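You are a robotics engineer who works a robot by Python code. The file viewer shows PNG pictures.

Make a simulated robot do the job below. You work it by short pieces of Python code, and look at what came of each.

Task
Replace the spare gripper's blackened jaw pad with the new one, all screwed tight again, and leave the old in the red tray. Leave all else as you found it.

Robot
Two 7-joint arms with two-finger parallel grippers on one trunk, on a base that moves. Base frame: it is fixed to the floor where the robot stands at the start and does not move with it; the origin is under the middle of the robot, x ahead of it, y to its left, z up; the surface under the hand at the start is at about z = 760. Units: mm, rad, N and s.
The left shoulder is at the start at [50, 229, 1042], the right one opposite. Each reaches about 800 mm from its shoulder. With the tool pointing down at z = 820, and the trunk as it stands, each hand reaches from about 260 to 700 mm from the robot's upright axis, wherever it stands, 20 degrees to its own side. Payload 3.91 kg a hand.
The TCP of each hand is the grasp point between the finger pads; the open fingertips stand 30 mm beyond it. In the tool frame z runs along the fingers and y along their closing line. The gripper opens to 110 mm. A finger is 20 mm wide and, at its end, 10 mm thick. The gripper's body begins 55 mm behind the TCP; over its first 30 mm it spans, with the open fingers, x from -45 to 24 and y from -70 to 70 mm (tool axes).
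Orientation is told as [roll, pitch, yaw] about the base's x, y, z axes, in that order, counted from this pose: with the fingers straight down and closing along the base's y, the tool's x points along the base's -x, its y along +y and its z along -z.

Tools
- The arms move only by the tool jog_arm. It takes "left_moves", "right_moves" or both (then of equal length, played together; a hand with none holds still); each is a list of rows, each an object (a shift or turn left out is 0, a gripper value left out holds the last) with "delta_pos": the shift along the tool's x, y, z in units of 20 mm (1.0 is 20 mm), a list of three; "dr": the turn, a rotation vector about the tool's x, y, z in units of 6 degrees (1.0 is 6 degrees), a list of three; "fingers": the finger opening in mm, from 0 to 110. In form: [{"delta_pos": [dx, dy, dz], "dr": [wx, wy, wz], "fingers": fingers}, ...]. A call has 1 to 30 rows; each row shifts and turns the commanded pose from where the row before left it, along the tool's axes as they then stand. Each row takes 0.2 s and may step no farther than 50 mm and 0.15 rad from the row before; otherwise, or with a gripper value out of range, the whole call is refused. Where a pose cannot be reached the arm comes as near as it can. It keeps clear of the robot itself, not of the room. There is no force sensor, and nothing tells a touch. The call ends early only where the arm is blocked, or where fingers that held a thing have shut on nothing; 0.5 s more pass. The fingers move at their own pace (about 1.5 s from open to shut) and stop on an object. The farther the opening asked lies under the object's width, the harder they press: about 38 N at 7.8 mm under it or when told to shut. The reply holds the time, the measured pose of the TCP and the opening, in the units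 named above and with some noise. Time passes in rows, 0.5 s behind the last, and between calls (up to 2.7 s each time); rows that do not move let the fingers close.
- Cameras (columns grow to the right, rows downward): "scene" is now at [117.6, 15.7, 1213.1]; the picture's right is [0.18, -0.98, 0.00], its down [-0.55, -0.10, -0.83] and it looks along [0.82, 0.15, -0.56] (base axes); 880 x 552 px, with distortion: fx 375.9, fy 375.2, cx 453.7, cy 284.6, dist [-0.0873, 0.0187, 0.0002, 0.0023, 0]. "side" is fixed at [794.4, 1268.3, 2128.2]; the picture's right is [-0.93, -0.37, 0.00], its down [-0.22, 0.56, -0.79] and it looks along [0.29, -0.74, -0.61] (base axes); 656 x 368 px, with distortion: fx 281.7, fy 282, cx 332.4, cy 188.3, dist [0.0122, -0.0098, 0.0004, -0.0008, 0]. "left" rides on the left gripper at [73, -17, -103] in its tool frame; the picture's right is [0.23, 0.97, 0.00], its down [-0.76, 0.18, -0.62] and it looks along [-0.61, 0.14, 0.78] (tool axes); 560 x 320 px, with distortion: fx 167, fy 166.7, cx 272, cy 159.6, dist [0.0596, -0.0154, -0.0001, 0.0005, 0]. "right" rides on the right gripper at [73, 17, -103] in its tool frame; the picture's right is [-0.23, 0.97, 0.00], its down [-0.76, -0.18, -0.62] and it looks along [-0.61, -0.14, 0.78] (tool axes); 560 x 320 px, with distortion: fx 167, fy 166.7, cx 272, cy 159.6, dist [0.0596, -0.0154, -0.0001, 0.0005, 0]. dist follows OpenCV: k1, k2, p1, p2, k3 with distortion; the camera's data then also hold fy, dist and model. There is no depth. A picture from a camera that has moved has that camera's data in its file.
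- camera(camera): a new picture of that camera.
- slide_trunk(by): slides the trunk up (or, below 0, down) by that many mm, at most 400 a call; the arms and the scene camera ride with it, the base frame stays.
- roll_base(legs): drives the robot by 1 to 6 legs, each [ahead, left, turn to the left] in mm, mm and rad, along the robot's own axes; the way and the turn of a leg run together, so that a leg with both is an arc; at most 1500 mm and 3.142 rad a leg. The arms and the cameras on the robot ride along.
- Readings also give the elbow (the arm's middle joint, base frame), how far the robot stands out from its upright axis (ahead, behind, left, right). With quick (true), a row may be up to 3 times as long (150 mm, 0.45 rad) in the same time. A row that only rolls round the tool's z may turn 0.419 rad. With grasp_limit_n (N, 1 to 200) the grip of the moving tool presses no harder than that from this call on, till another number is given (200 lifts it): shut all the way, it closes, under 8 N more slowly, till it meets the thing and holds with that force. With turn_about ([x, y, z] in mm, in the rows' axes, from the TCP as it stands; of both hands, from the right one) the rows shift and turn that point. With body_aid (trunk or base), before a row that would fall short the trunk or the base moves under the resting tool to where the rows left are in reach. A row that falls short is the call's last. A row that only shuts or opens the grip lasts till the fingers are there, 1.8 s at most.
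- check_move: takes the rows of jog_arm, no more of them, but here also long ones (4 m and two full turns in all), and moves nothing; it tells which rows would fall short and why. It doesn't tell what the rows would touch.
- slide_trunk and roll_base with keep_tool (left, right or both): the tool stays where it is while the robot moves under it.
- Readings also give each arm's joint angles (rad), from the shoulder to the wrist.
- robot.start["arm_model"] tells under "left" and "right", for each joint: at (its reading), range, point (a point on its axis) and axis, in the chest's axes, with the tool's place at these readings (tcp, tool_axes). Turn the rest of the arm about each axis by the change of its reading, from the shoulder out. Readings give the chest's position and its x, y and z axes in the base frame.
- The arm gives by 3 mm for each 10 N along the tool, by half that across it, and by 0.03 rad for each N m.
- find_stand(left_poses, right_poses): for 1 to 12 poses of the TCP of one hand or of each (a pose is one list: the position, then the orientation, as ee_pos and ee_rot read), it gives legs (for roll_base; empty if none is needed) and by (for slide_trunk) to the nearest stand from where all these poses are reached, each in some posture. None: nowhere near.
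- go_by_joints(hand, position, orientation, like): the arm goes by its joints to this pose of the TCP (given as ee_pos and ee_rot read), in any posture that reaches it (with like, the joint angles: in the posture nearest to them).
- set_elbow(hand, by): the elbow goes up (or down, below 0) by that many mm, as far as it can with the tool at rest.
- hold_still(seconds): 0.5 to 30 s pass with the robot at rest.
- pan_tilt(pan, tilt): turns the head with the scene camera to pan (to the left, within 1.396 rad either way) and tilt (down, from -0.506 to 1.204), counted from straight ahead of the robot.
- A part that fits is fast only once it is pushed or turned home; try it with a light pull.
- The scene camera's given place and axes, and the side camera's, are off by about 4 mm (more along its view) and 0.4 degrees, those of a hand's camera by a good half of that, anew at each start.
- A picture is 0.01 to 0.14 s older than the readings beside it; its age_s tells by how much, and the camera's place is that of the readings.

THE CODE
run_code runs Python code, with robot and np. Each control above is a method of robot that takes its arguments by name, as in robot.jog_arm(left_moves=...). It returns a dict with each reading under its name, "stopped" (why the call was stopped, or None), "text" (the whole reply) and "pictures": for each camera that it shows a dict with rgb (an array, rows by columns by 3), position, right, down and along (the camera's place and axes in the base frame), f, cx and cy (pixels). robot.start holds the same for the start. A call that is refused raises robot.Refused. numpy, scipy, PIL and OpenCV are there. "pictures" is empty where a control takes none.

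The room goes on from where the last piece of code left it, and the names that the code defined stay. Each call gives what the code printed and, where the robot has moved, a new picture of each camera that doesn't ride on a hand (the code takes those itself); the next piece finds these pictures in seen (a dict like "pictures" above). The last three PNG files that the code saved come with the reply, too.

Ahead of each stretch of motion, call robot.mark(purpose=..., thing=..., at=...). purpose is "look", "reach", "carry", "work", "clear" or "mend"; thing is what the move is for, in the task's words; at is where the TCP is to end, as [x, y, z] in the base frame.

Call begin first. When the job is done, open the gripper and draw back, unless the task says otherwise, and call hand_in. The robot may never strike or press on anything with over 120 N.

Request:
begin()

```text
The code runs in /workdir/runs/start0.
time_s: 0.0
left_ee_pos: [432.8, 196.9, 1149.6]
left_ee_rot: [0.001, 0.0, 0.001]
left_opening: 110.2
left_joint angles: [2.239, 0.639, -1.581, 1.433, 2.082, -2.011, 0.911]
left_elbow: [255.4, 396.8, 1201.7]
right_ee_pos: [403.4, -102.0, 1161.2]
right_ee_rot: [-0.001, 0.0, -0.003]
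right_opening: 109.8
right_joint angles: [2.199, 0.433, -1.435, 1.429, -1.014, 2.011, -1.976]
right_elbow: [284.9, -340.0, 1214.0]
trunk travel left (down, up): [-262.0, 241.0]
robot x, y, heading: [-2.1, 4.0, 0.001]
stands out: [481.0, 295.0, 461.0, 407.0]
chest position: [1.4, 0.5, 1041.7]
chest axes: [[1.0, 0.0, 0.0], [0.0, 1.0, 0.0], [0.0, 0.0, 1.0]]
head pan, tilt: [0.176, 0.592]
at 0 s; pictures: scene, side
```

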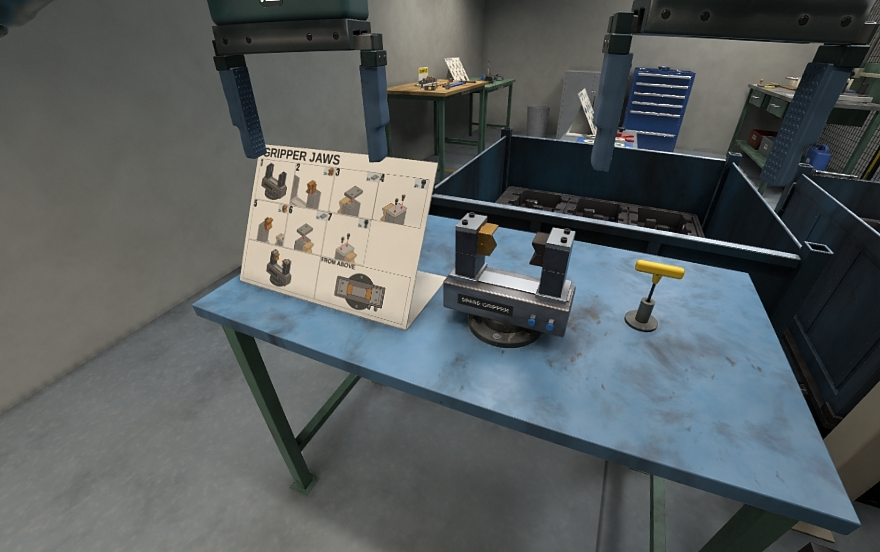

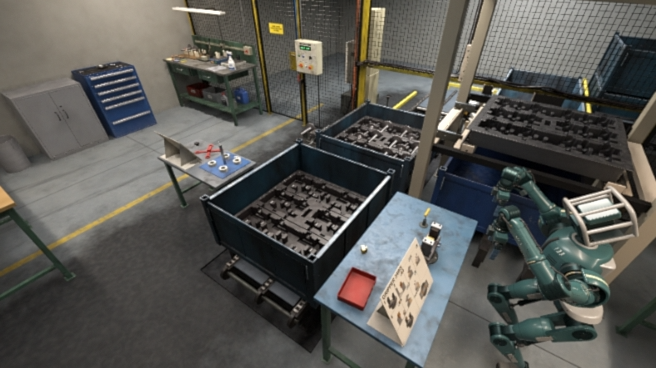

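```python
from PIL import Image
import cv2, json
print(robot.start.keys())
print(robot.start['text'])
print(robot.start['arm_model'])
P=robot.start['pictures']
for k,v in P.items():
    print(k,{a:(b if a!='rgb' else b.shape) for a,b in v.items()})
def crop(p,box,s,name):
    im=Image.fromarray(p['rgb']).crop(box)
    im=im.resize((int(im.width*s),int(im.height*s)),Image.LANCZOS); im.save(name)
crop(P['scene'],(230,135,450,335),5,'a.png')
crop(P['scene'],(430,195,700,355),4.5,'b.png')
crop(P['side'],(300,170,520,368),5,'c.png')
```

```text
dict_keys(['stopped', 'text', 'time_s', 'left_ee_pos', 'left_ee_rot', 'left_opening', 'left_joint angles', 'left_elbow', 'right_ee_pos', 'right_ee_rot', 'right_opening', 'right_joint angles', 'right_elbow', 'trunk travel left (down, up)', 'robot x, y, heading', 'stands out', 'chest position', 'chest axes', 'head pan, tilt', 'pictures', 'arm_model'])
time_s: 0.0
left_ee_pos: [432.8, 196.9, 1149.6]
left_ee_rot: [0.001, 0.0, 0.001]
left_opening: 110.2
left_joint angles: [2.239, 0.639, -1.581, 1.433, 2.082, -2.011, 0.911]
left_elbow: [255.4, 396.8, 1201.7]
right_ee_pos: [403.4, -102.0, 1161.2]
right_ee_rot: [-0.001, 0.0, -0.003]
right_opening: 109.8
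right_joint angles: [2.199, 0.433, -1.435, 1.429, -1.014, 2.011, -1.976]
right_elbow: [284.9, -340.0, 1214.0]
trunk travel left (down, up): [-262.0, 241.0]
robot x, y, heading: [-2.1, 4.0, 0.001]
stands out: [481.0, 295.0, 461.0, 407.0]
chest position: [1.4, 0.5, 1041.7]
chest axes: [[1.0, 0.0, 0.0], [0.0, 1.0, 0.0], [0.0, 0.0, 1.0]]
head pan, tilt: [0.176, 0.592]
{'left': {'at': [2.23891, 0.63862, -1.58127, 1.43361, 2.08305, -2.0101, 0.91054], 'range': [[-1.15192, 2.96706], [-0.40143, 2.56563], [-2.56563, 2.56563], [0.03491, 2.51327], [-2.86234, 2.86234], [-2.00713, 2.00713], [-3.00197, 3.00197]], 'point': [[50.0, 164.6, 0.0], [50.0, 229.0, 0.0], [108.6, 284.4, 46.3], [254.9, 397.7, 161.4], [319.5, 343.2, 211.1], [432.9, 197.6, 298.0], [432.9, 197.6, 243.0]], 'axis': [[0.0, -1.0, 0.0], [-0.6195, 0.0, 0.785], [-0.6303, -0.5961, -0.4974], [0.6146, 0.0084, -0.7888], [-0.5562, 0.7138, -0.4257], [-0.7889, -0.6146, 0.0002], [-0.0001, 0.0005, 1.0]], 'slides': [False, False, False, False, False, False, False], 'tcp': [432.9, 197.5, 108.0], 'tool_axes': [[-1.0, -0.0016, -0.0001], [-0.0016, 1.0, -0.0005], [0.0001, -0.0005, -1.0]]}, 'right': {'at': [2.19911, 0.43214, -1.43518, 1.42908, -1.01316, 2.00992, -1.97501], 'range': [[-1.15192, 2.96706], [-0.40143, 2.56563], [-2.56563, 2.56563], [0.03491, 2.51327], [-2.86234, 2.86234], [-2.00713, 2.00713], [-3.00197, 3.00197]], 'point': [[50.0, -164.6, 0.0], [50.0, -229.0, 0.0], [118.3, -267.9, 49.6], [282.9, -340.8, 172.5], [331.0, -271.8, 222.9], [403.9, -102.2, 309.7], [403.9, -102.2, 254.7]], 'axis': [[0.0, -1.0, 0.0], [0.5878, 0.0, -0.809], [0.7346, -0.4188, 0.5338], [-0.6282, -0.1228, 0.7683], [0.3573, 0.8316, 0.4251], [-0.9189, 0.3946, 0.0004], [-0.0004, 0.0001, -1.0]], 'slides': [False, False, False, False, False, False, False], 'tcp':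 [403.8, -102.2, 119.7], 'tool_axes': [[-1.0, 0.0015, 0.0004], [0.0015, 1.0, 0.0001], [-0.0004, 0.0001, -1.0]]}}
scene {'position': array([ 117.6,   15.7, 1213.1]), 'right': array([ 0.1756, -0.9845,  0.    ]), 'down': array([-0.5484, -0.0978, -0.8305]), 'along': array([ 0.8176,  0.1458, -0.5571]), 'f': 375.9, 'cx': 453.7, 'cy': 284.6, 'fy': 375.2, 'dist': array([-0.0873,  0.0187,  0.0002,  0.0023,  0.    ]), 'model': 'radial', 'age_s': 0.035, 'rgb': (552, 880, 3)}
right {'position': array([ 329.9,  -85. , 1263.4]), 'right': array([2.286e-01, 9.735e-01, 8.000e-04]), 'down': array([ 0.7611, -0.1793,  0.6233]), 'along': array([ 0.607 , -0.1419, -0.782 ]), 'f': 167.0, 'cx': 272.0, 'cy': 159.6, 'fy': 166.7, 'dist': array([ 0.0596, -0.0154, -0.0001,  0.0005,  0.    ]), 'model': 'radial', 'age_s': 0.028, 'rgb': (320, 560, 3)}
left {'position': array([ 357.8,  180.3, 1250.8]), 'right': array([-2.281e-01,  9.736e-01,  7.000e-04]), 'down': array([0.7608, 0.1778, 0.6242]), 'along': array([ 0.6077,  0.143 , -0.7813]), 'f': 167.0, 'cx': 272.0, 'cy': 159.6, 'fy': 166.7, 'dist': array([ 0.0596, -0.0154, -0.0001,  0.0005,  0.    ]), 'model': 'radial', 'age_s': 0.026, 'rgb': (320, 560, 3)}
side {'position': array([ 794.4, 1268.3, 2128.2]), 'right': array([-0.9303, -0.3667,  0.    ]), 'down': array([-0.2227,  0.565 , -0.7945]), 'along': array([ 0.2913, -0.7391, -0.6073]), 'f': 281.7, 'cx': 332.4, 'cy': 188.3, 'fy': 282.0, 'dist': array([ 0.0122, -0.0098,  0.0004, -0.0008,  0.    ]), 'model': 'radial', 'age_s': 0.104, 'rgb': (368, 656, 3)}
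at 0 s; pictures: a.png, b.png, c.png
```

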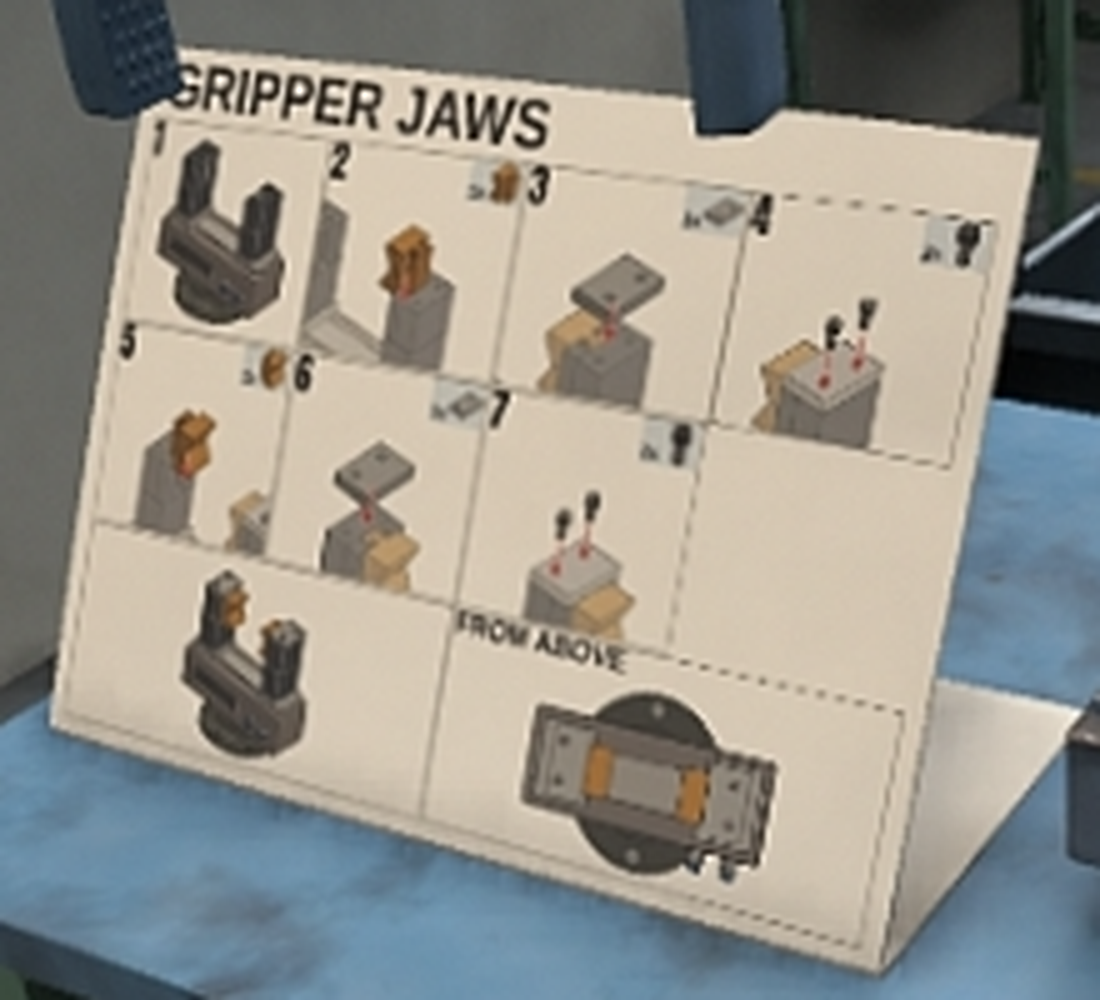

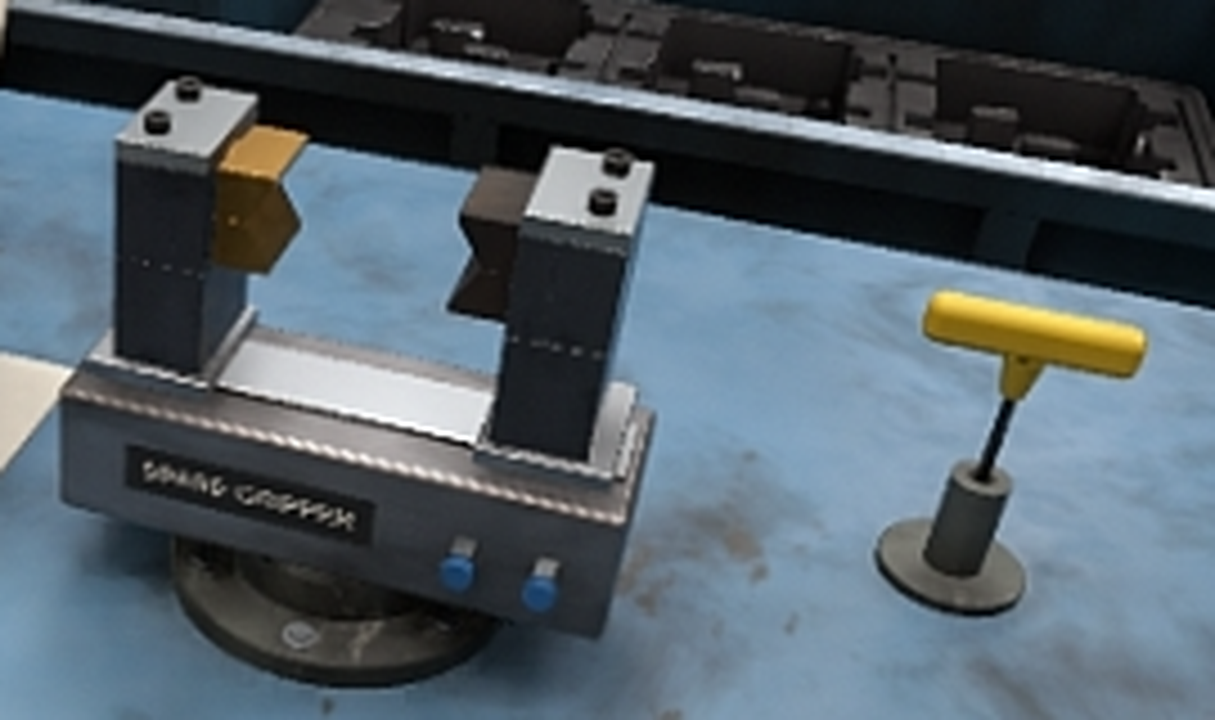

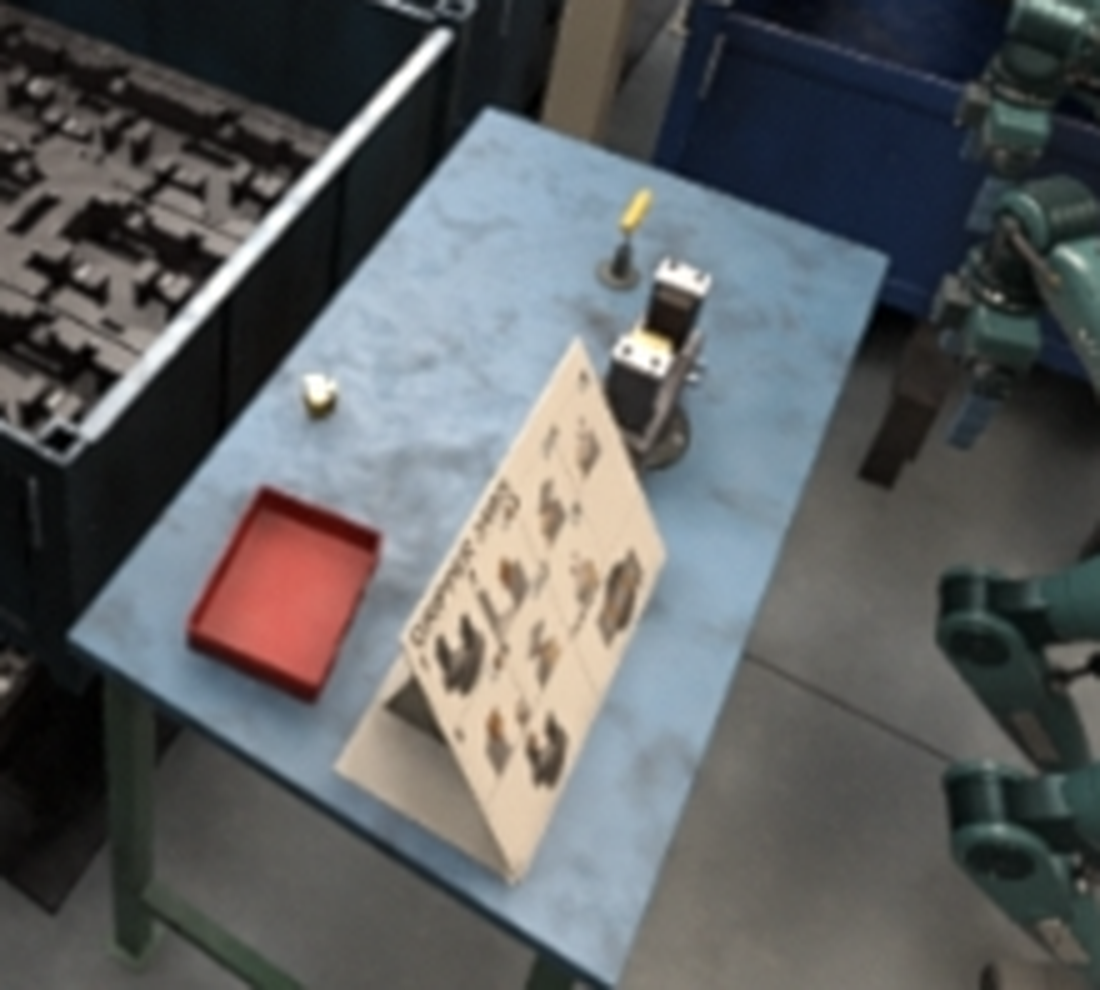

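```python
def Kof(p): return np.array([[p['f'],0,p['cx']],[0,p['fy'],p['cy']],[0,0,1.]])
def Rof(p):
    R=np.array([p['right'],p['down'],p['along']],float)
    u,s,vt=np.linalg.svd(R); return u@vt
def ray(p,uv):
    n=cv2.undistortPointsIter(np.array([[uv]],float),Kof(p),np.array(p['dist'],float),None,None,(3,100,1e-10))[0,0]
    d=Rof(p).T@np.array([n[0],n[1],1.]); return np.array(p['position'],float),d/np.linalg.norm(d)
def onz(p,uv,z):
    o,d=ray(p,uv); return o+d*(z-o[2])/d[2]
def proj(p,X):
    X=np.atleast_2d(np.array(X,float)); Xc=(X-p['position'])@Rof(p).T
    return cv2.projectPoints(Xc,np.zeros(3),np.zeros(3),Kof(p),np.array(p['dist'],float))[0][:,0]
def tri(*obs):
    A=np.zeros((3,3));b=np.zeros(3);rs=[]
    for p,uv in obs:
        o,d=ray(p,uv);M=np.eye(3)-np.outer(d,d);A+=M;b+=M@o;rs.append((o,M))
    X=np.linalg.solve(A,b); return X,[np.linalg.norm(M@(X-o)) for o,M in rs]
def unc(box,s,uv): return (box[0]+(uv[0]+.5)/s-.5, box[1]+(uv[1]+.5)/s-.5)
np.set_printoptions(precision=2,suppress=True,linewidth=150)
S=P['scene'];D=P['side']
bs=((430,195),4.5);bd=((300,170),5)
print('key handle',tri((S,unc(*bs,(1035,330))),(D,unc(*bd,(637,208)))))
print('key base',tri((S,unc(*bs,(950,562))),(D,unc(*bd,(618,272)))))
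print('cap R',tri((S,unc(*bs,(590,192))),(D,unc(*bd,(683,272)))))
print('cap L',tri((S,unc(*bs,(187,115))),(D,unc(*bd,(642,355)))))
print('corner',tri((S,(192,306)),(D,unc(*bd,(612,985)))))
print('corner',tri((S,(859,524)),(D,unc(*bd,(888,260)))))
print('corner',tri((S,(749,274)),(D,unc(*bd,(487,108)))))
print('card top',tri((S,(438,163)),(D,unc(*bd,(578,338)))))
print('card bot',tri((S,(406,329)),(D,unc(*bd,(666,555)))))
print('new pad',onz(D,unc(*bd,(320,400)),775))
for uv in [(265,490),(381,533),(315,690),(190,632)]: print('tray',onz(D,unc(*bd,uv),785))
print(onz(D,unc(*bd,(70,635)),760))
crop(P['left'],(0,0,560,320),2.4,'a.png')
crop(P['right'],(0,0,560,320),2.4,'b.png')
```

```text
key handle (array([ 721.81, -243.17,  881.59]), [np.float64(2.320103031721795), np.float64(2.320103031721701)])
key base (array([ 723.52, -242.54,  764.41]), [np.float64(2.3442547604488686), np.float64(2.3442547604487753)])
cap R (array([662.09, -58.44, 953.86]), [np.float64(3.5915891788804775), np.float64(3.591589178880488)])
cap L (array([692.59,  88.44, 954.69]), [np.float64(0.4003933205805406), np.float64(0.4003933205805381)])
corner (array([612.34, 654.46, 760.7 ]), [np.float64(5.059792607157603), np.float64(5.059792607157606)])
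corner (array([ 376.83, -424.8 ,  750.44]), [np.float64(0.569167962488223), np.float64(0.5691679624884292)])
corner (array([ 963.41, -556.22,  753.5 ]), [np.float64(0.7715173799481696), np.float64(0.771517379948183)])
card top (array([ 764.22,  159.59, 1026.28]), [np.float64(0.5510806733045847), np.float64(0.5510806733045336)])
card bot (array([616.98, 192.34, 765.7 ]), [np.float64(1.0484198905081807), np.float64(1.0484198905082571)])
new pad [1037.22  128.27  775.  ]
tray [1056.54  286.96  785.  ]
tray [918.23 294.22 785.  ]
tray [933.56 498.91 785.  ]
tray [1073.62  485.25  785.  ]
[1196.33  520.62  760.  ]
at 0 s; pictures: a.png, b.png
```

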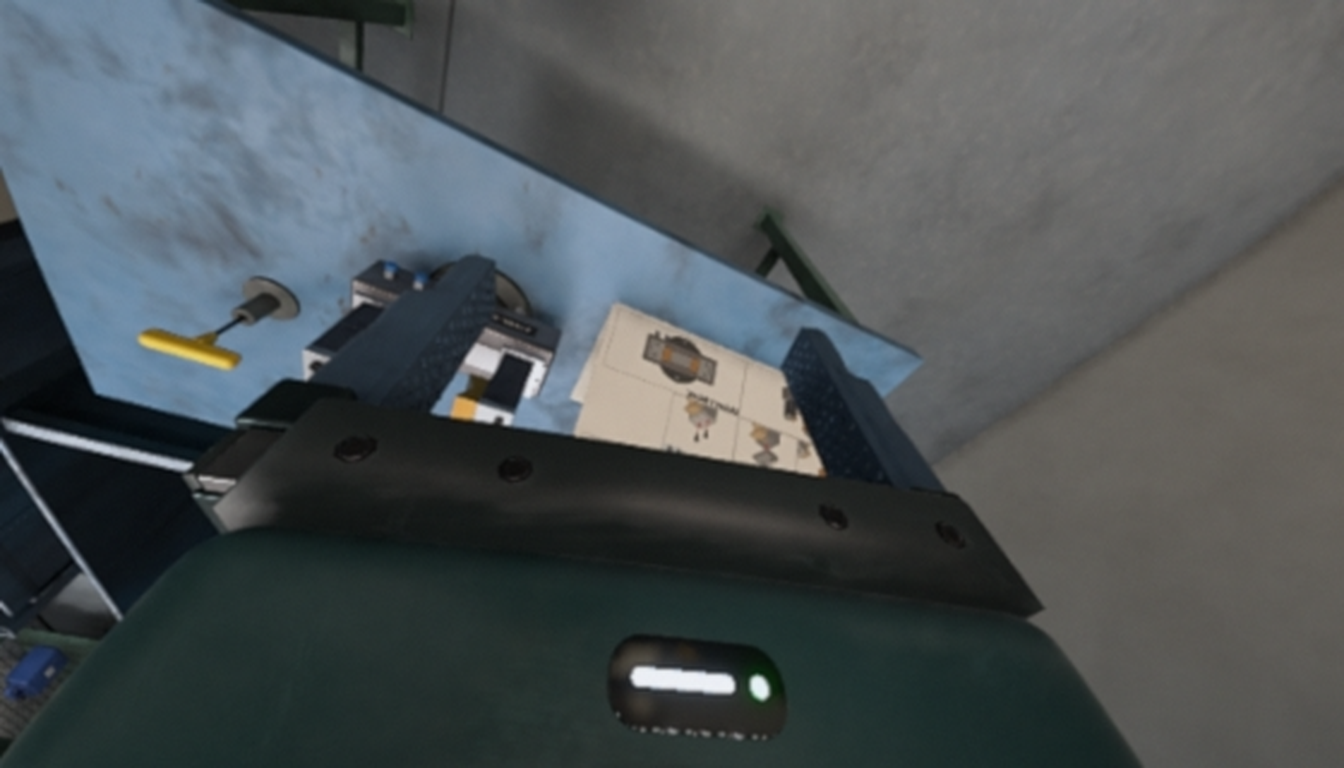

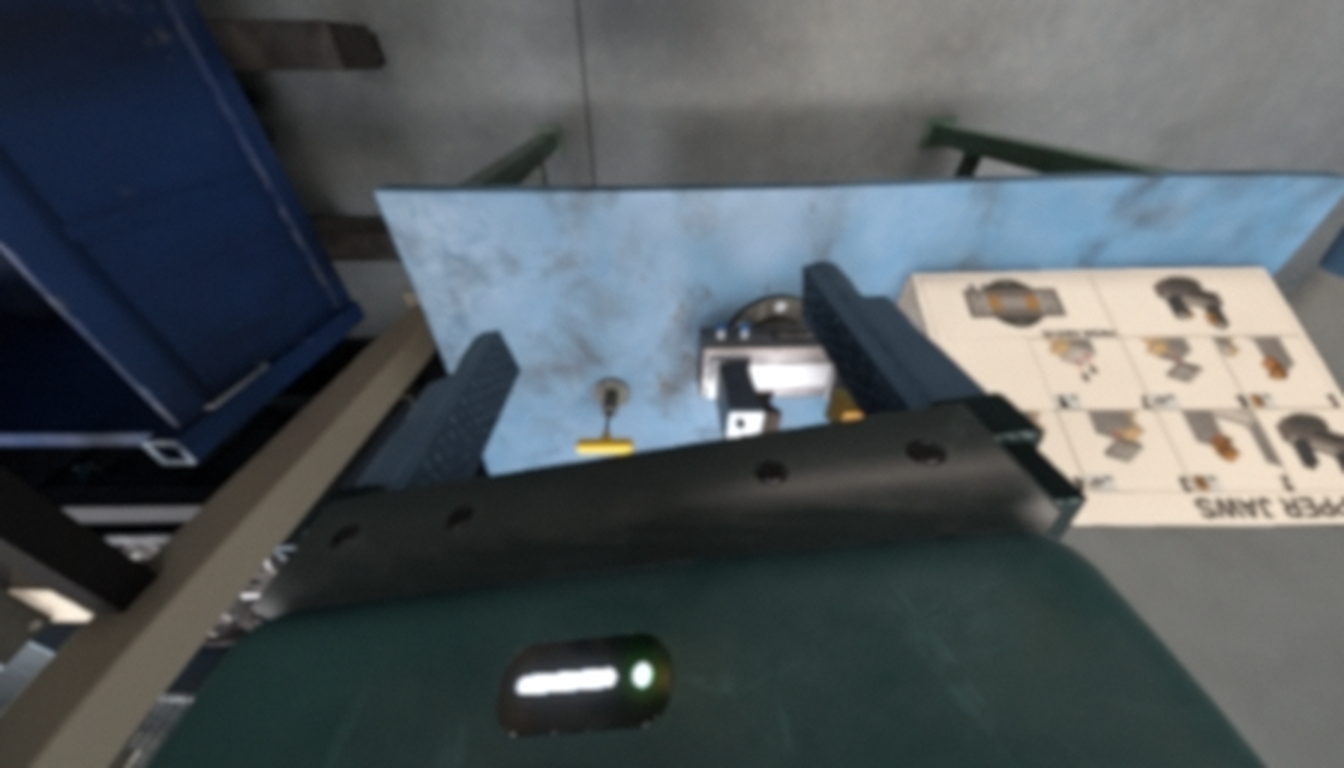

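```python
def cam(name,n=1):
    rs=[robot.camera(camera=name) for i in range(n)]
    p=dict(rs[-1]['pictures'][name])
    p['rgbf']=np.mean([r['pictures'][name]['rgb'].astype(np.float32) for r in rs],0)
    p['rgb']=p['rgbf'].round().astype(np.uint8)
    for k in ['position','right','down','along']:
        p[k]=np.mean([r['pictures'][name][k] for r in rs],0)
    p['rs']=[{k:v for k,v in r.items() if k!='pictures'} for r in rs]
    return p
D2=cam('side',6)
print(D2['rs'][-1])
crop(D2,(440,150,656,368),5,'a.png')
for uv in [(489,293),(491,328),(575,318),(570,300),(560,280)]:
    o,d=ray(D2,uv)
    print(uv,[ (o+d*(y-o[1])/d[1]).round() for y in (-110,0,110)])
yaw=-0.215
print(robot.find_stand(left_poses=[[1037,128,795,0,0,yaw],[970,340,820,0,0,yaw],[668,-25,960,0,0,yaw-1.57]],right_poses=[[722,-243,885,0,0,yaw+1.57],[662,-66,1070,0,0,yaw]]))
```

```text
{'stopped': None, 'text': 'taken', 'taken': ''}
(489, 293) [array([ 217., -110.,  435.]), array([263.,   0., 570.]), array([309., 110., 705.])]
(491, 328) [array([  89., -110.,   61.]), array([145.,   0., 226.]), array([201., 110., 391.])]
(575, 318) [array([-265., -110.,  444.]), array([-180.,    0.,  579.]), array([-96., 110., 713.])]
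(570, 300) [array([-175., -110.,  589.]), array([-98.,   0., 712.]), array([-20., 110., 835.])]
(560, 280) [array([ -65., -110.,  729.]), array([  4.,   0., 841.]), array([ 72., 110., 952.])]
{'stopped': None, 'text': 'legs: None\nby: None', 'legs': None, 'by': None, 'pictures': {}}
at 0 s; pictures: scene, side, a.png
```

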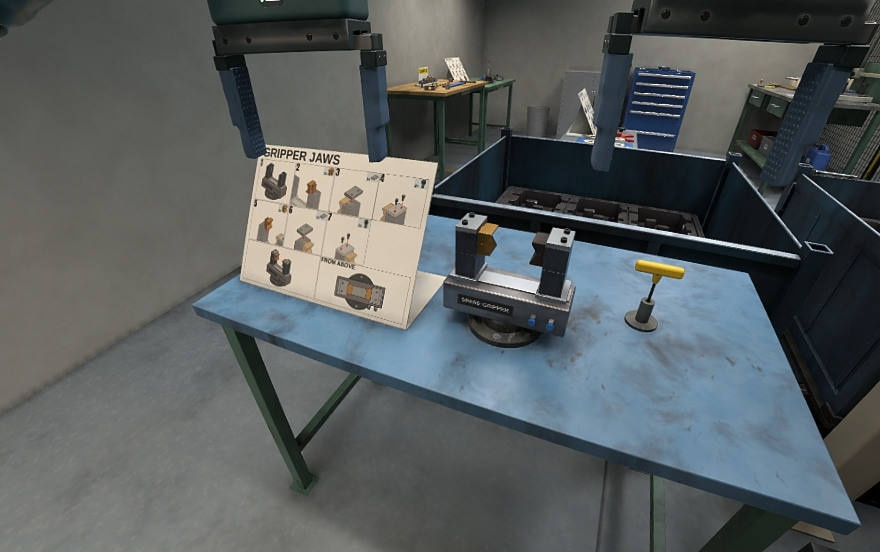

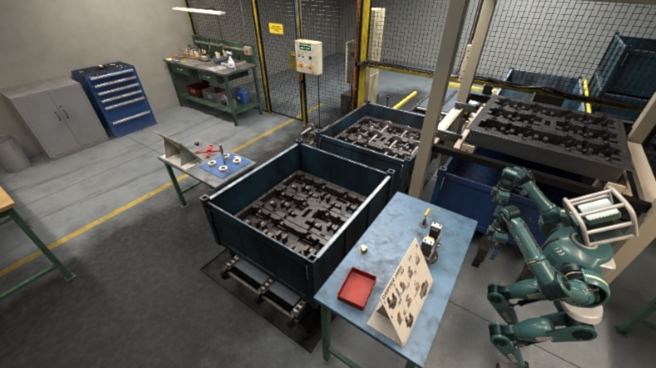

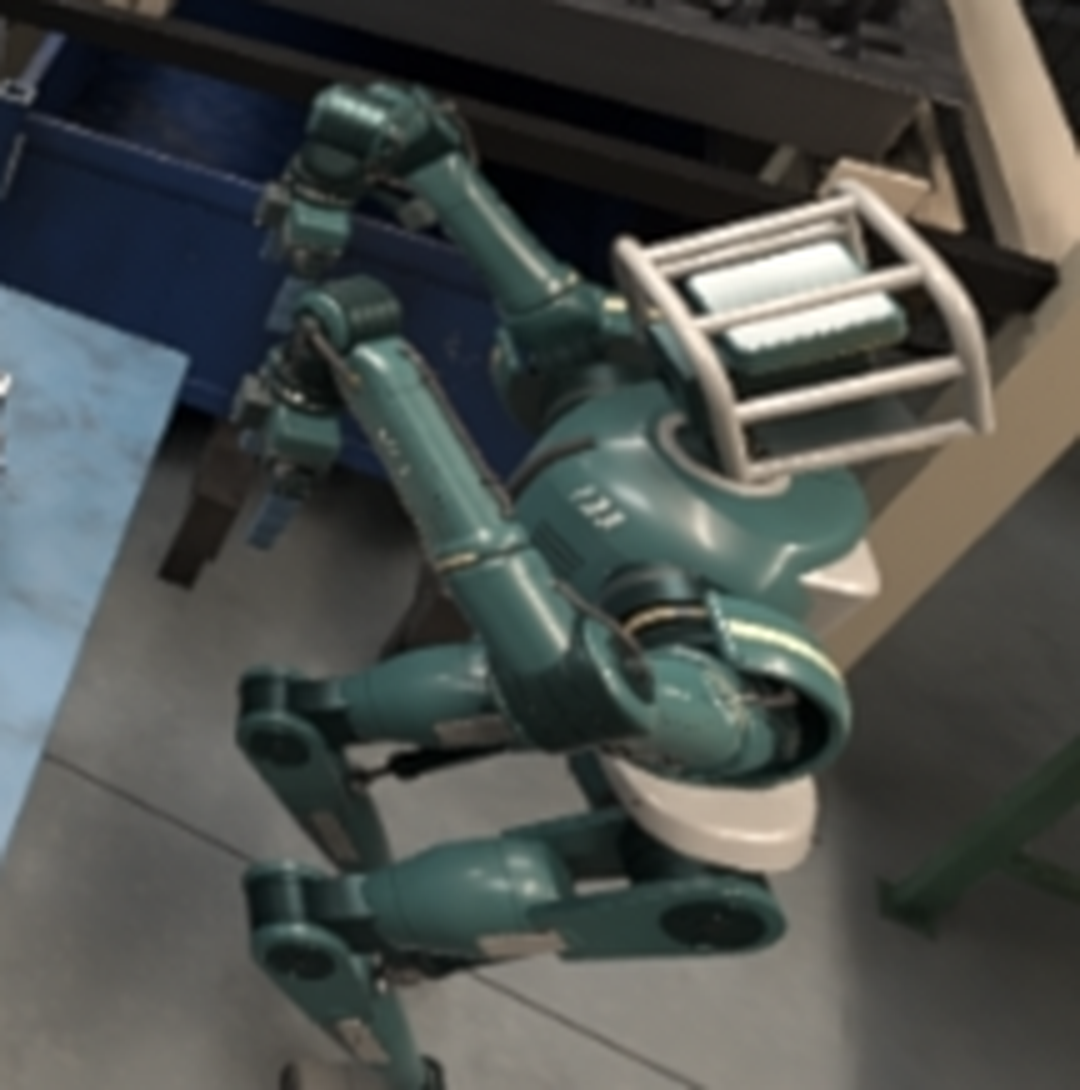

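```python
from scipy.spatial.transform import Rotation as Rot
from scipy.optimize import least_squares
AM=robot.start['arm_model']
R0=np.diag([-1.,1,-1])
def rpy2R(r): return Rot.from_euler('xyz',r).as_matrix()@R0
def R2rpy(R): return Rot.from_matrix(R@R0).as_euler('xyz')
def Rz(a): return Rot.from_euler('z',a).as_matrix()
def fk(h,q):
    m=AM[h];R=np.eye(3);t=np.zeros(3);pts=[]
    for i in range(7):
        p=np.array(m['point'][i]);a=np.array(m['axis'][i]);a=a/np.linalg.norm(a)
        pts.append(R@p+t)
        Ri=cv2.Rodrigues(a*(q[i]-m['at'][i]))[0]
        t=t+R@(p-Ri@p);R=R@Ri
    return R@np.array(m['tcp'])+t, R@np.array(m['tool_axes']).T, np.array(pts)
def ik(h,p,R,chest,head,q0=None,w=0.5):
    m=AM[h];rg=np.array(m['range']);q0=np.clip(np.array(m['at'] if q0 is None else q0),rg[:,0]+1e-3,rg[:,1]-1e-3)
    pl=Rz(-head)@(np.array(p)-chest);Rl=Rz(-head)@R
    def f(q):
        a,b,_=fk(h,q);return np.r_[a-pl,300*Rot.from_matrix(b@Rl.T).as_rotvec(),w*(q-q0)]
    s=least_squares(f,q0,bounds=(rg[:,0],rg[:,1]))
    pts=fk(h,s.x)[2]@Rz(head).T+chest
    return s.x,np.linalg.norm(s.fun[:6]),pts
TY=-0.215
def T2B(n,l,z=0): return Rz(TY)@np.array([n,l,z])
def B2T(p): return Rz(-TY)@np.array(p)
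for nm,lp,rp in [('pad L',[[1037,128,795,0,0,yaw]],None),('tray',[[970,340,820,0,0,yaw]],None),('padR',None,[[1037,128,795,0,0,yaw]]),('key',None,[[722,-243,885,0,0,yaw+1.57],[662,-66,1070,0,0,yaw]])]:
    kw={}
    if lp: kw['left_poses']=lp
    if rp: kw['right_poses']=rp
    print(nm,robot.find_stand(**kw)['text'])
for (n,l,z) in [(200,130,1200),(250,130,1200),(300,130,1150),(330,150,1150)]:
    ch=T2B(n,l,z);print(n,l,z)
    for h,p,r in [('right',[722,-243,885],[0,0,TY+1.57]),('right',[662,-66,1070],[0,0,TY]),('right',[662,-66,970],[0,0,TY]),('left',[668,-25,960],[0,0,TY-1.57]),('left',[1037,128,795],[0,0,TY]),('left',[970,340,820],[0,0,TY])]:
        q,e,pts=ik(h,p,rpy2R(r),ch,TY);print('  ',h,p,q,round(e,1),B2T(pts[3]).round())
```

```text
pad L legs: [[300.0, 225.0, 0.0], [0.0, 0.0, -1.571]]
by: 0.0
tray legs: [[375.0, 225.0, 0.0], [0.0, 0.0, -0.262]]
by: 0.0
padR legs: [[300.0, 225.0, 0.0], [0.0, 0.0, 1.047]]
by: 0.0
key legs: [[225.0, 0.0, 0.0]]
by: 0.0
200 130 1200
   right [722, -243, 885] [ 1.88  0.4  -2.57  1.77 -1.92  0.64 -3.  ] 132.8 [ 531. -211. 1271.]
   right [662, -66, 1070] [ 1.79  0.39 -1.67  1.61 -1.37  1.55 -1.93] 0.0 [ 538. -198. 1262.]
   right [662, -66, 970] [ 1.63  0.38 -1.77  1.62 -1.53  1.39 -1.91] 0.0 [ 545. -196. 1212.]
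   left [668, -25, 960] [ 1.62  0.18 -1.79  1.49  1.64 -1.37 -0.28] 0.0 [ 558.  395. 1210.]
   left [1037, 128, 795] [ 1.25  0.05 -1.34  0.13  1.3  -1.07  0.09] 134.4 [ 546.  354. 1106.]
   left [970, 340, 820] [ 1.25  0.33 -1.36  0.13  1.42 -1.19 -0.21] 57.1 [ 536.  441. 1110.]
250 130 1200
   right [722, -243, 885] [ 1.91  0.44 -2.57  1.88 -1.91  0.69 -3.  ] 110.2 [ 575. -222. 1278.]
   right [662, -66, 1070] [ 1.8   0.44 -1.65  1.82 -1.36  1.54 -1.77] 0.0 [ 581. -213. 1265.]
   right [662, -66, 970] [ 1.63  0.43 -1.76  1.83 -1.57  1.39 -1.75] 0.0 [ 590. -211. 1212.]
   left [668, -25, 960] [ 1.63  0.22 -1.79  1.69  1.6  -1.36 -0.11] 0.0 [ 607.  407. 1213.]
   left [1037, 128, 795] [ 1.24  0.05 -1.34  0.13  1.31 -1.12  0.09] 92.9 [ 595.  354. 1102.]
   left [970, 340, 820] [ 1.25  0.35 -1.58  0.13  1.65 -1.23 -0.23] 17.7 [ 582.  448. 1106.]
300 130 1150
   right [722, -243, 885] [ 2.07  0.49 -2.57  2.09 -1.83  0.76 -3.  ] 98.5 [ 604. -234. 1268.]
   right [662, -66, 1070] [ 1.92  0.47 -1.58  1.96 -1.23  1.59 -1.65] 0.0 [ 619. -221. 1246.]
   right [662, -66, 970] [ 1.72  0.47 -1.69  2.02 -1.47  1.46 -1.6 ] 0.0 [ 633. -221. 1190.]
   left [668, -25, 960] [ 1.71  0.25 -1.71  1.88  1.67 -1.43  0.05] 0.0 [ 653.  416. 1189.]
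   left [1037, 128, 795] [ 1.31  0.05 -1.58  0.13  1.55 -1.24  0.09] 39.1 [ 650.  353. 1070.]
   left [970, 340, 820] [ 1.43  0.72 -1.86  0.85  1.75 -1.22  0.11] 0.0 [ 592.  550. 1110.]
330 150 1150
   right [722, -243, 885] [ 2.07  0.57 -2.57  2.17 -1.86  0.81 -3.  ] 92.8 [ 622. -237. 1264.]
   right [662, -66, 1070] [ 1.93  0.55 -1.56  2.1  -1.2   1.59 -1.59] 0.0 [ 637. -223. 1248.]
   right [662, -66, 970] [ 1.72  0.54 -1.69  2.17 -1.48  1.47 -1.53] 0.0 [ 653. -222. 1189.]
   left [668, -25, 960] [ 1.71  0.18 -1.7   1.93  1.66 -1.43  0.16] 0.0 [ 686.  415. 1190.]
   left [1037, 128, 795] [ 1.31  0.01 -1.73  0.13  1.7  -1.27  0.12] 14.9 [ 679.  363. 1068.]
   left [970, 340, 820] [ 1.47  0.83 -1.9   1.11  1.69 -1.18  0.27] 0.0 [ 602.  595. 1122.]
at 0 s; pictures: scene, side
```

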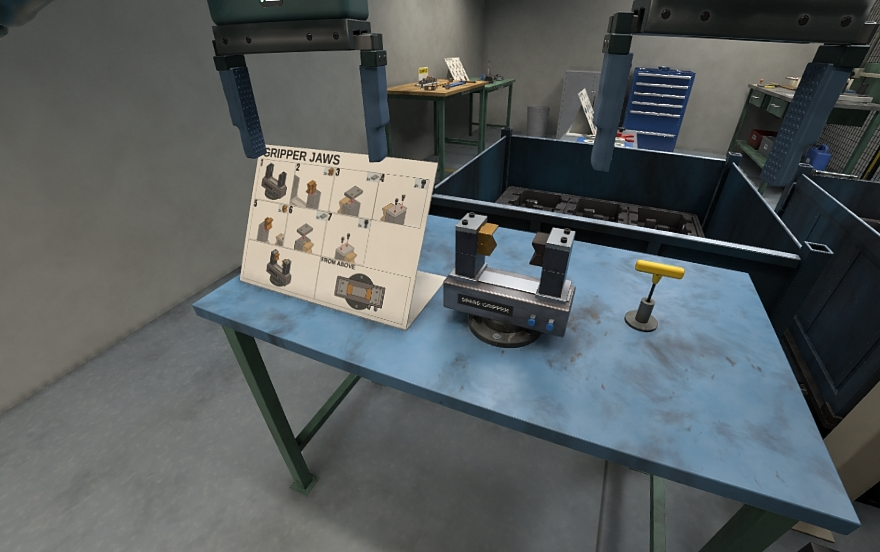

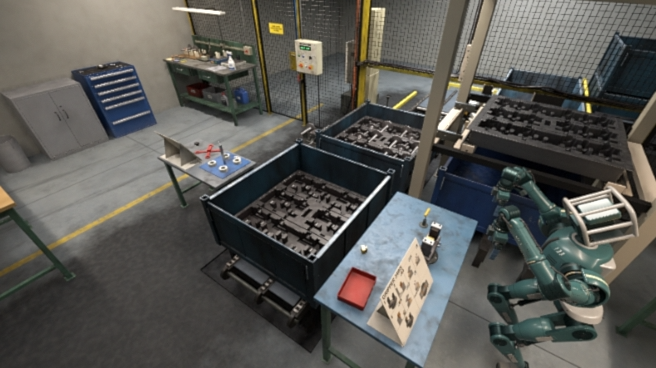

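```python
bb=((440,150),5)
def aty(p,uv,y):
    o,d=ray(p,uv);return o+d*(y-o[1])/d[1]
for nm,uv in [('Lknee',(300,958)),('Rknee',(278,742)),('Lhip',(712,918)),('Lthigh top',(500,845)),('Rthigh top',(450,648)),('pelvis front',(607,770)),('pelvis side',(760,860)),('Lankle',(410,1080)),('chest',(510,490))]:
    print(nm,[aty(D2,unc(*bb,uv),y).round() for y in (-100,-60,0,100,140,180)])
from scipy.optimize import minimize
def cardd(pts,tcp):
    # distance of the arm's centre line from the card (table frame)
    ch=np.array([pts[1],pts[3],pts[5],tcp]);L=np.concatenate([np.linspace(ch[i],ch[i+1],20) for i in range(3)])@Rz(-TY).T
    s,l=np.meshgrid(np.linspace(0,1,15),np.linspace(319,740,30))
    C=np.c_[562+150*s.ravel(),l.ravel(),765+261*s.ravel()]
    return np.linalg.norm(L[:,None]-C[None],axis=2).min()
for (n,l,z,hd) in [(280,150,1170,-.45),(300,150,1170,-.45),(300,100,1170,-.45),(300,150,1200,-.5),(320,150,1150,-.3)]:
    ch=T2B(n,l,z);print(n,l,z,hd)
    for h,p,r in [('right',[722,-243,885],[0,0,TY-1.57]),('right',[662,-66,1070],[0,0,TY]),('right',[662,-66,970],[0,0,TY]),('left',[668,-25,960],[0,0,TY-1.57]),('left',[1037,128,800],[0,0,TY]),('left',[980,335,810],[0,0,TY])]:
        q0=np.array(AM[h]['at']);q0[6]=0
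        if h=='left': q0[2]=-2.6
        q,e,pts=ik(h,p,rpy2R(r),ch,TY+hd,q0);print('  ',h,p,q,round(e,1),B2T(pts[3]).round(),round(cardd(pts,p)))
```

```text
Lknee [array([  -4., -100.,  -50.]), array([ 19., -60.,  14.]), array([ 54.,   0., 109.]), array([113., 100., 268.]), array([136., 140., 332.]), array([159., 180., 396.])]
Rknee [array([ 174., -100.,  416.]), array([193., -60., 466.]), array([220.,   0., 541.]), array([265., 100., 666.]), array([283., 140., 716.]), array([301., 180., 767.])]
Lhip [array([-349., -100.,  335.]), array([-316.,  -60.,  387.]), array([-266.,    0.,  466.]), array([-182.,  100.,  597.]), array([-149.,  140.,  649.]), array([-115.,  180.,  702.])]
Lthigh top [array([-109., -100.,  348.]), array([-83., -60., 400.]), array([-43.,   0., 479.]), array([ 23., 100., 609.]), array([ 49., 140., 661.]), array([ 76., 180., 713.])]
Rthigh top [array([  71., -100.,  678.]), array([ 93., -60., 720.]), array([124.,   0., 784.]), array([177., 100., 890.]), array([198., 140., 932.]), array([219., 180., 975.])]
pelvis front [array([-145., -100.,  547.]), array([-117.,  -60.,  594.]), array([-76.,   0., 663.]), array([ -7., 100., 779.]), array([ 20., 140., 825.]), array([ 47., 180., 871.])]
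pelvis side [array([-337., -100.,  469.]), array([-304.,  -60.,  517.]), array([-255.,    0.,  590.]), array([-172.,  100.,  711.]), array([-139.,  140.,  760.]), array([-106.,  180.,  808.])]
Lankle [array([-229., -100., -269.]), array([-199.,  -60., -199.]), array([-154.,    0.,  -93.]), array([-80., 100.,  82.]), array([-50., 140., 152.]), array([-20., 180., 222.])]
chest [array([ 113., -100.,  942.]), array([132., -60., 977.]), array([ 162.,    0., 1029.]), array([ 212.,  100., 1115.]), array([ 232.,  140., 1150.]), array([ 252.,  180., 1185.])]
280 150 1170 -0.45
   right [722, -243, 885] [ 1.51  0.09 -1.81  1.11 -1.51  1.33 -1.01] 0.0 [ 500. -221. 1147.] 405
   right [662, -66, 1070] [ 1.77 -0.03 -1.5   1.51 -1.37  1.65 -2.03] 0.0 [ 511. -183. 1233.] 251
   right [662, -66, 970] [ 1.65 -0.03 -1.68  1.56 -1.49  1.46 -2.01] 0.0 [ 516. -185. 1192.] 243
   left [668, -25, 960] [ 2.05  0.63 -2.17  2.18  1.73 -1.12  0.27] 0.0 [ 711.  384. 1279.] 201
   left [1037, 128, 800] [ 1.49  0.69 -2.4   0.67  2.3  -1.02  0.24] 0.0 [ 727.  395. 1136.] 103
   left [980, 335, 810] [ 1.8   1.28 -2.57  1.16  2.01 -0.91  0.15] 0.0 [ 644.  555. 1177.] 82
300 150 1170 -0.45
   right [722, -243, 885] [ 1.52  0.16 -1.81  1.23 -1.54  1.32 -0.94] 0.0 [ 511. -238. 1149.] 405
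   right [662, -66, 1070] [ 1.77 -0.   -1.48  1.61 -1.37  1.65 -1.97] 0.0 [ 528. -191. 1232.] 251
   right [662, -66, 970] [ 1.65 -0.   -1.68  1.65 -1.5   1.46 -1.95] 0.0 [ 533. -193. 1193.] 243
   left [668, -25, 960] [ 2.04  0.61 -2.15  2.23  1.71 -1.12  0.35] 0.0 [ 732.  379. 1279.] 201
   left [1037, 128, 800] [ 1.57  0.75 -2.45  0.87  2.23 -0.95  0.34] 0.0 [ 744.  415. 1155.] 125
   left [980, 335, 810] [ 1.86  1.36 -2.57  1.27  1.89 -0.92  0.22] 0.0 [ 645.  572. 1176.] 82
300 100 1170 -0.45
   right [722, -243, 885] [ 1.52  0.05 -1.82  1.22 -1.53  1.32 -0.85] 0.0 [ 526. -260. 1149.] 405
   right [662, -66, 1070] [ 1.79 -0.15 -1.49  1.51 -1.36  1.64 -1.92] 0.0 [ 541. -198. 1236.] 251
   right [662, -66, 970] [ 1.66 -0.15 -1.68  1.55 -1.48  1.45 -1.9 ] 0.0 [ 547. -199. 1194.] 243
   left [668, -25, 960] [ 2.1   0.79 -2.23  2.35  1.66 -1.14  0.3 ] 0.0 [ 719.  385. 1275.] 199
   left [1037, 128, 800] [ 1.56  0.83 -2.45  0.84  2.25 -0.95  0.23] 0.0 [ 737.  389. 1153.] 120
   left [980, 335, 810] [ 1.83  1.39 -2.57  1.13  1.99 -0.94  0.04] 0.0 [ 639.  527. 1171.] 78
300 150 1200 -0.5
   right [722, -243, 885] [ 1.47  0.06 -1.84  1.12 -1.55  1.27 -1.  ] 0.0 [ 505. -222. 1162.] 405
   right [662, -66, 1070] [ 1.74 -0.06 -1.54  1.58 -1.41  1.59 -2.  ] 0.0 [ 519. -188. 1251.] 251
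   right [662, -66, 970] [ 1.62 -0.07 -1.74  1.6  -1.53  1.4  -1.98] 0.0 [ 524. -186. 1211.] 243
   left [668, -25, 960] [ 1.97  0.66 -2.2   2.26  1.59 -1.09  0.42] 0.0 [ 748.  369. 1288.] 201
   left [1037, 128, 800] [ 1.5   0.8  -2.45  0.85  2.26 -0.89  0.32] 0.0 [ 752.  407. 1169.] 139
   left [980, 335, 810] [ 1.76  1.39 -2.57  1.24  1.94 -0.83  0.18] 0.0 [ 659.  560. 1196.] 94
320 150 1150 -0.3
   right [722, -243, 885] [ 1.57  0.45 -1.8   1.55 -1.57  1.34 -0.77] 0.0 [ 541. -280. 1145.] 405
   right [662, -66, 1070] [ 1.77  0.18 -1.41  1.8  -1.33  1.71 -1.79] 0.0 [ 577. -208. 1214.] 251
   right [662, -66, 970] [ 1.67  0.19 -1.64  1.87 -1.49  1.5  -1.77] 0.0 [ 581. -212. 1180.] 243
   left [668, -25, 960] [ 2.04  0.43 -2.04  2.15  1.81 -1.14  0.3 ] 0.0 [ 719.  386. 1272.] 198
   left [1037, 128, 800] [ 1.59  0.57 -2.41  0.84  2.21 -1.01  0.37] 0.0 [ 738.  425. 1141.] 112
   left [980, 335, 810] [ 1.87  1.16 -2.57  1.31  1.93 -0.93  0.26] 0.0 [ 645.  582. 1174.] 81
at 0 s; pictures: none, as the robot has not moved
```

```python
S0=cam('scene',6); L0=cam('left',4); Rr0=cam('right',4)
def show(r): print(r['text'])
robot.mark(purpose='reach',thing='hex key beside the spare gripper',at=[722,-243,895])
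r=robot.slide_trunk(by=110);show(r)
S1=cam('scene',6)
r=robot.roll_base(legs=[[286,170,-0.635]]);show(r)
```

```text
time_s: 1.9
left_ee_pos: [433.3, 197.8, 1258.6]
left_ee_rot: [0.001, 0.0, 0.001]
left_opening: 110.2
left_joint angles: [2.241, 0.639, -1.585, 1.435, 2.084, -2.007, 0.909]
left_elbow: [254.7, 396.4, 1315.1]
right_ee_pos: [404.5, -103.0, 1269.1]
right_ee_rot: [-0.001, 0.002, -0.003]
right_opening: 109.8
right_joint angles: [2.197, 0.433, -1.435, 1.431, -1.014, 2.009, -1.974]
right_elbow: [284.2, -344.1, 1322.6]
trunk travel left (down, up): [-372.0, 131.0]
robot x, y, heading: [-2.1, 4.0, 0.001]
stands out: [481.0, 295.0, 461.0, 407.0]
chest position: [0.4, -0.5, 1152.6]
chest axes: [[1.0, 0.0, -0.0002], [0.0, 1.0, 0.0], [0.0002, 0.0, 1.0]]
head pan, tilt: [0.176, 0.592]
time_s: 8.7
left_ee_pos: [759.1, 2.1, 1259.8]
left_ee_rot: [0.0, -0.001, -0.573]
left_opening: 110.2
left_joint angles: [2.241, 0.639, -1.585, 1.433, 2.084, -2.009, 0.909]
left_elbow: [715.4, 269.2, 1313.9]
right_ee_pos: [571.9, -233.0, 1272.0]
right_ee_rot: [0.0, 0.0, -0.576]
right_opening: 109.8
right_joint angles: [2.199, 0.431, -1.435, 1.429, -1.014, 2.011, -1.974]
right_elbow: [337.5, -369.9, 1323.4]
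trunk travel left (down, up): [-372.0, 131.0]
robot x, y, heading: [286.1, 70.5, -0.576]
stands out: [481.0, 295.0, 461.0, 407.0]
chest position: [287.7, 72.5, 1151.8]
chest axes: [[0.8395, -0.5433, 0.0], [0.5433, 0.8395, 0.0], [0.0, 0.0, 1.0]]
head pan, tilt: [0.176, 0.592]
stopped in leg 1: the robot was blocked (the scanner: something stands in the base's way); the commanded pose is now the measured one
at 9 s; pictures: scene, side
```

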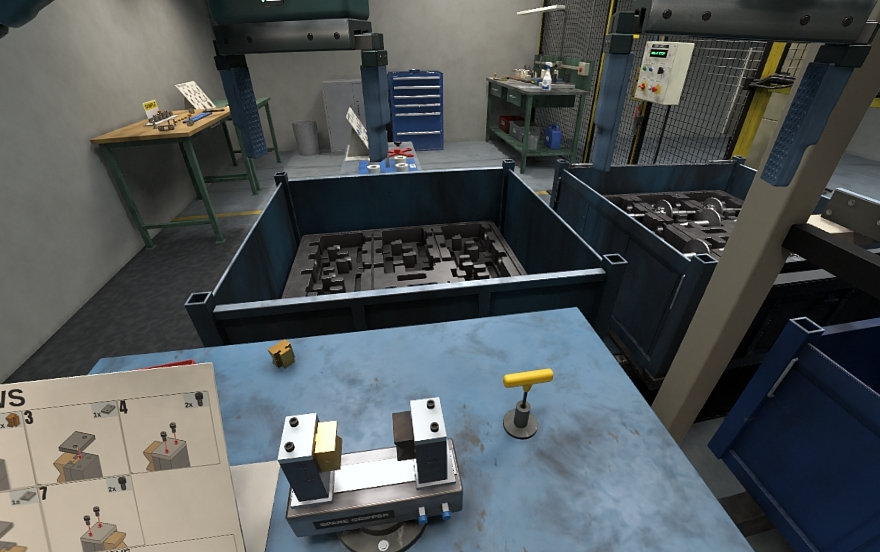

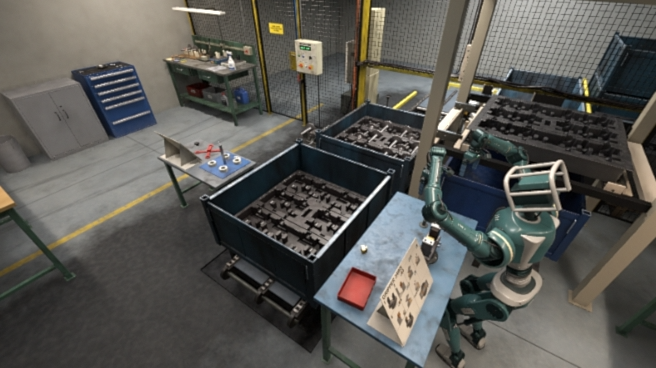

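```python
S2=cam('scene',6); L2=cam('left',4); Rr2=cam('right',4)
robot.mark(purpose='look',thing='spare gripper',at=[572,-233,1272])
r=robot.pan_tilt(pan=0.25,tilt=0.85);show(r)
S3=cam('scene',8)
print({k:v for k,v in S3.items() if k in('position','right','down','along')})
print(proj(S3,[[662,-58,954],[722,-243,882],[1037,128,775]]))
def view(p,X,hw,s,name,marks=None,hh=None):
    c=proj(p,X)[0].round().astype(int);hh=hh or hw
    box=(c[0]-hw,c[1]-hh,c[0]+hw,c[1]+hh)
    im=np.array(Image.fromarray(p['rgb']).crop(box).resize((2*hw*s,2*hh*s),Image.BICUBIC))
    if marks is not None:
        for u in proj(p,marks):
            v=((u-box[:2]+.5)*s-.5)
            cv2.drawMarker(im,tuple(int(round(a)) for a in v),(255,0,0),cv2.MARKER_CROSS,9,1)
    if name: Image.fromarray(im).save(name); print(name,'box',box[:2],s)
    return (box,s) if name else im
v1=view(S3,[665,-48,940],45,11,'a.png')
v2=view(S3,[722,-243,830],50,10,'b.png')
v3=view(S3,[1037,128,775],30,14,'c.png')
```

```text
time_s: 9.9
left_ee_pos: [759.1, 2.1, 1259.8]
left_ee_rot: [0.0, -0.001, -0.573]
left_opening: 110.2
left_joint angles: [2.241, 0.639, -1.585, 1.433, 2.084, -2.009, 0.909]
left_elbow: [715.4, 269.2, 1313.9]
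right_ee_pos: [571.9, -233.0, 1272.0]
right_ee_rot: [0.0, 0.0, -0.576]
right_opening: 109.8
right_joint angles: [2.199, 0.431, -1.435, 1.429, -1.014, 2.011, -1.974]
right_elbow: [337.5, -369.9, 1323.4]
trunk travel left (down, up): [-372.0, 131.0]
robot x, y, heading: [286.1, 70.5, -0.576]
stands out: [481.0, 295.0, 461.0, 407.0]
chest position: [287.7, 72.5, 1151.8]
chest axes: [[0.8395, -0.5433, 0.0], [0.5433, 0.8395, 0.0], [0.0, 0.0, 1.0]]
head pan, tilt: [0.248, 0.852]
{'position': array([ 387.1,   31.4, 1300.9]), 'right': array([-0.32, -0.95,  0.  ]), 'down': array([-0.71,  0.24, -0.66]), 'along': array([ 0.62, -0.21, -0.75])}
[[450.93 294.05]
 [551.9  266.36]
 [311.84 240.65]]
a.png box (np.int64(398), np.int64(257)) 11
b.png box (np.int64(496), np.int64(238)) 10
c.png box (np.int64(282), np.int64(211)) 14
at 10 s; pictures: scene, side, a.png, b.png, c.png
```

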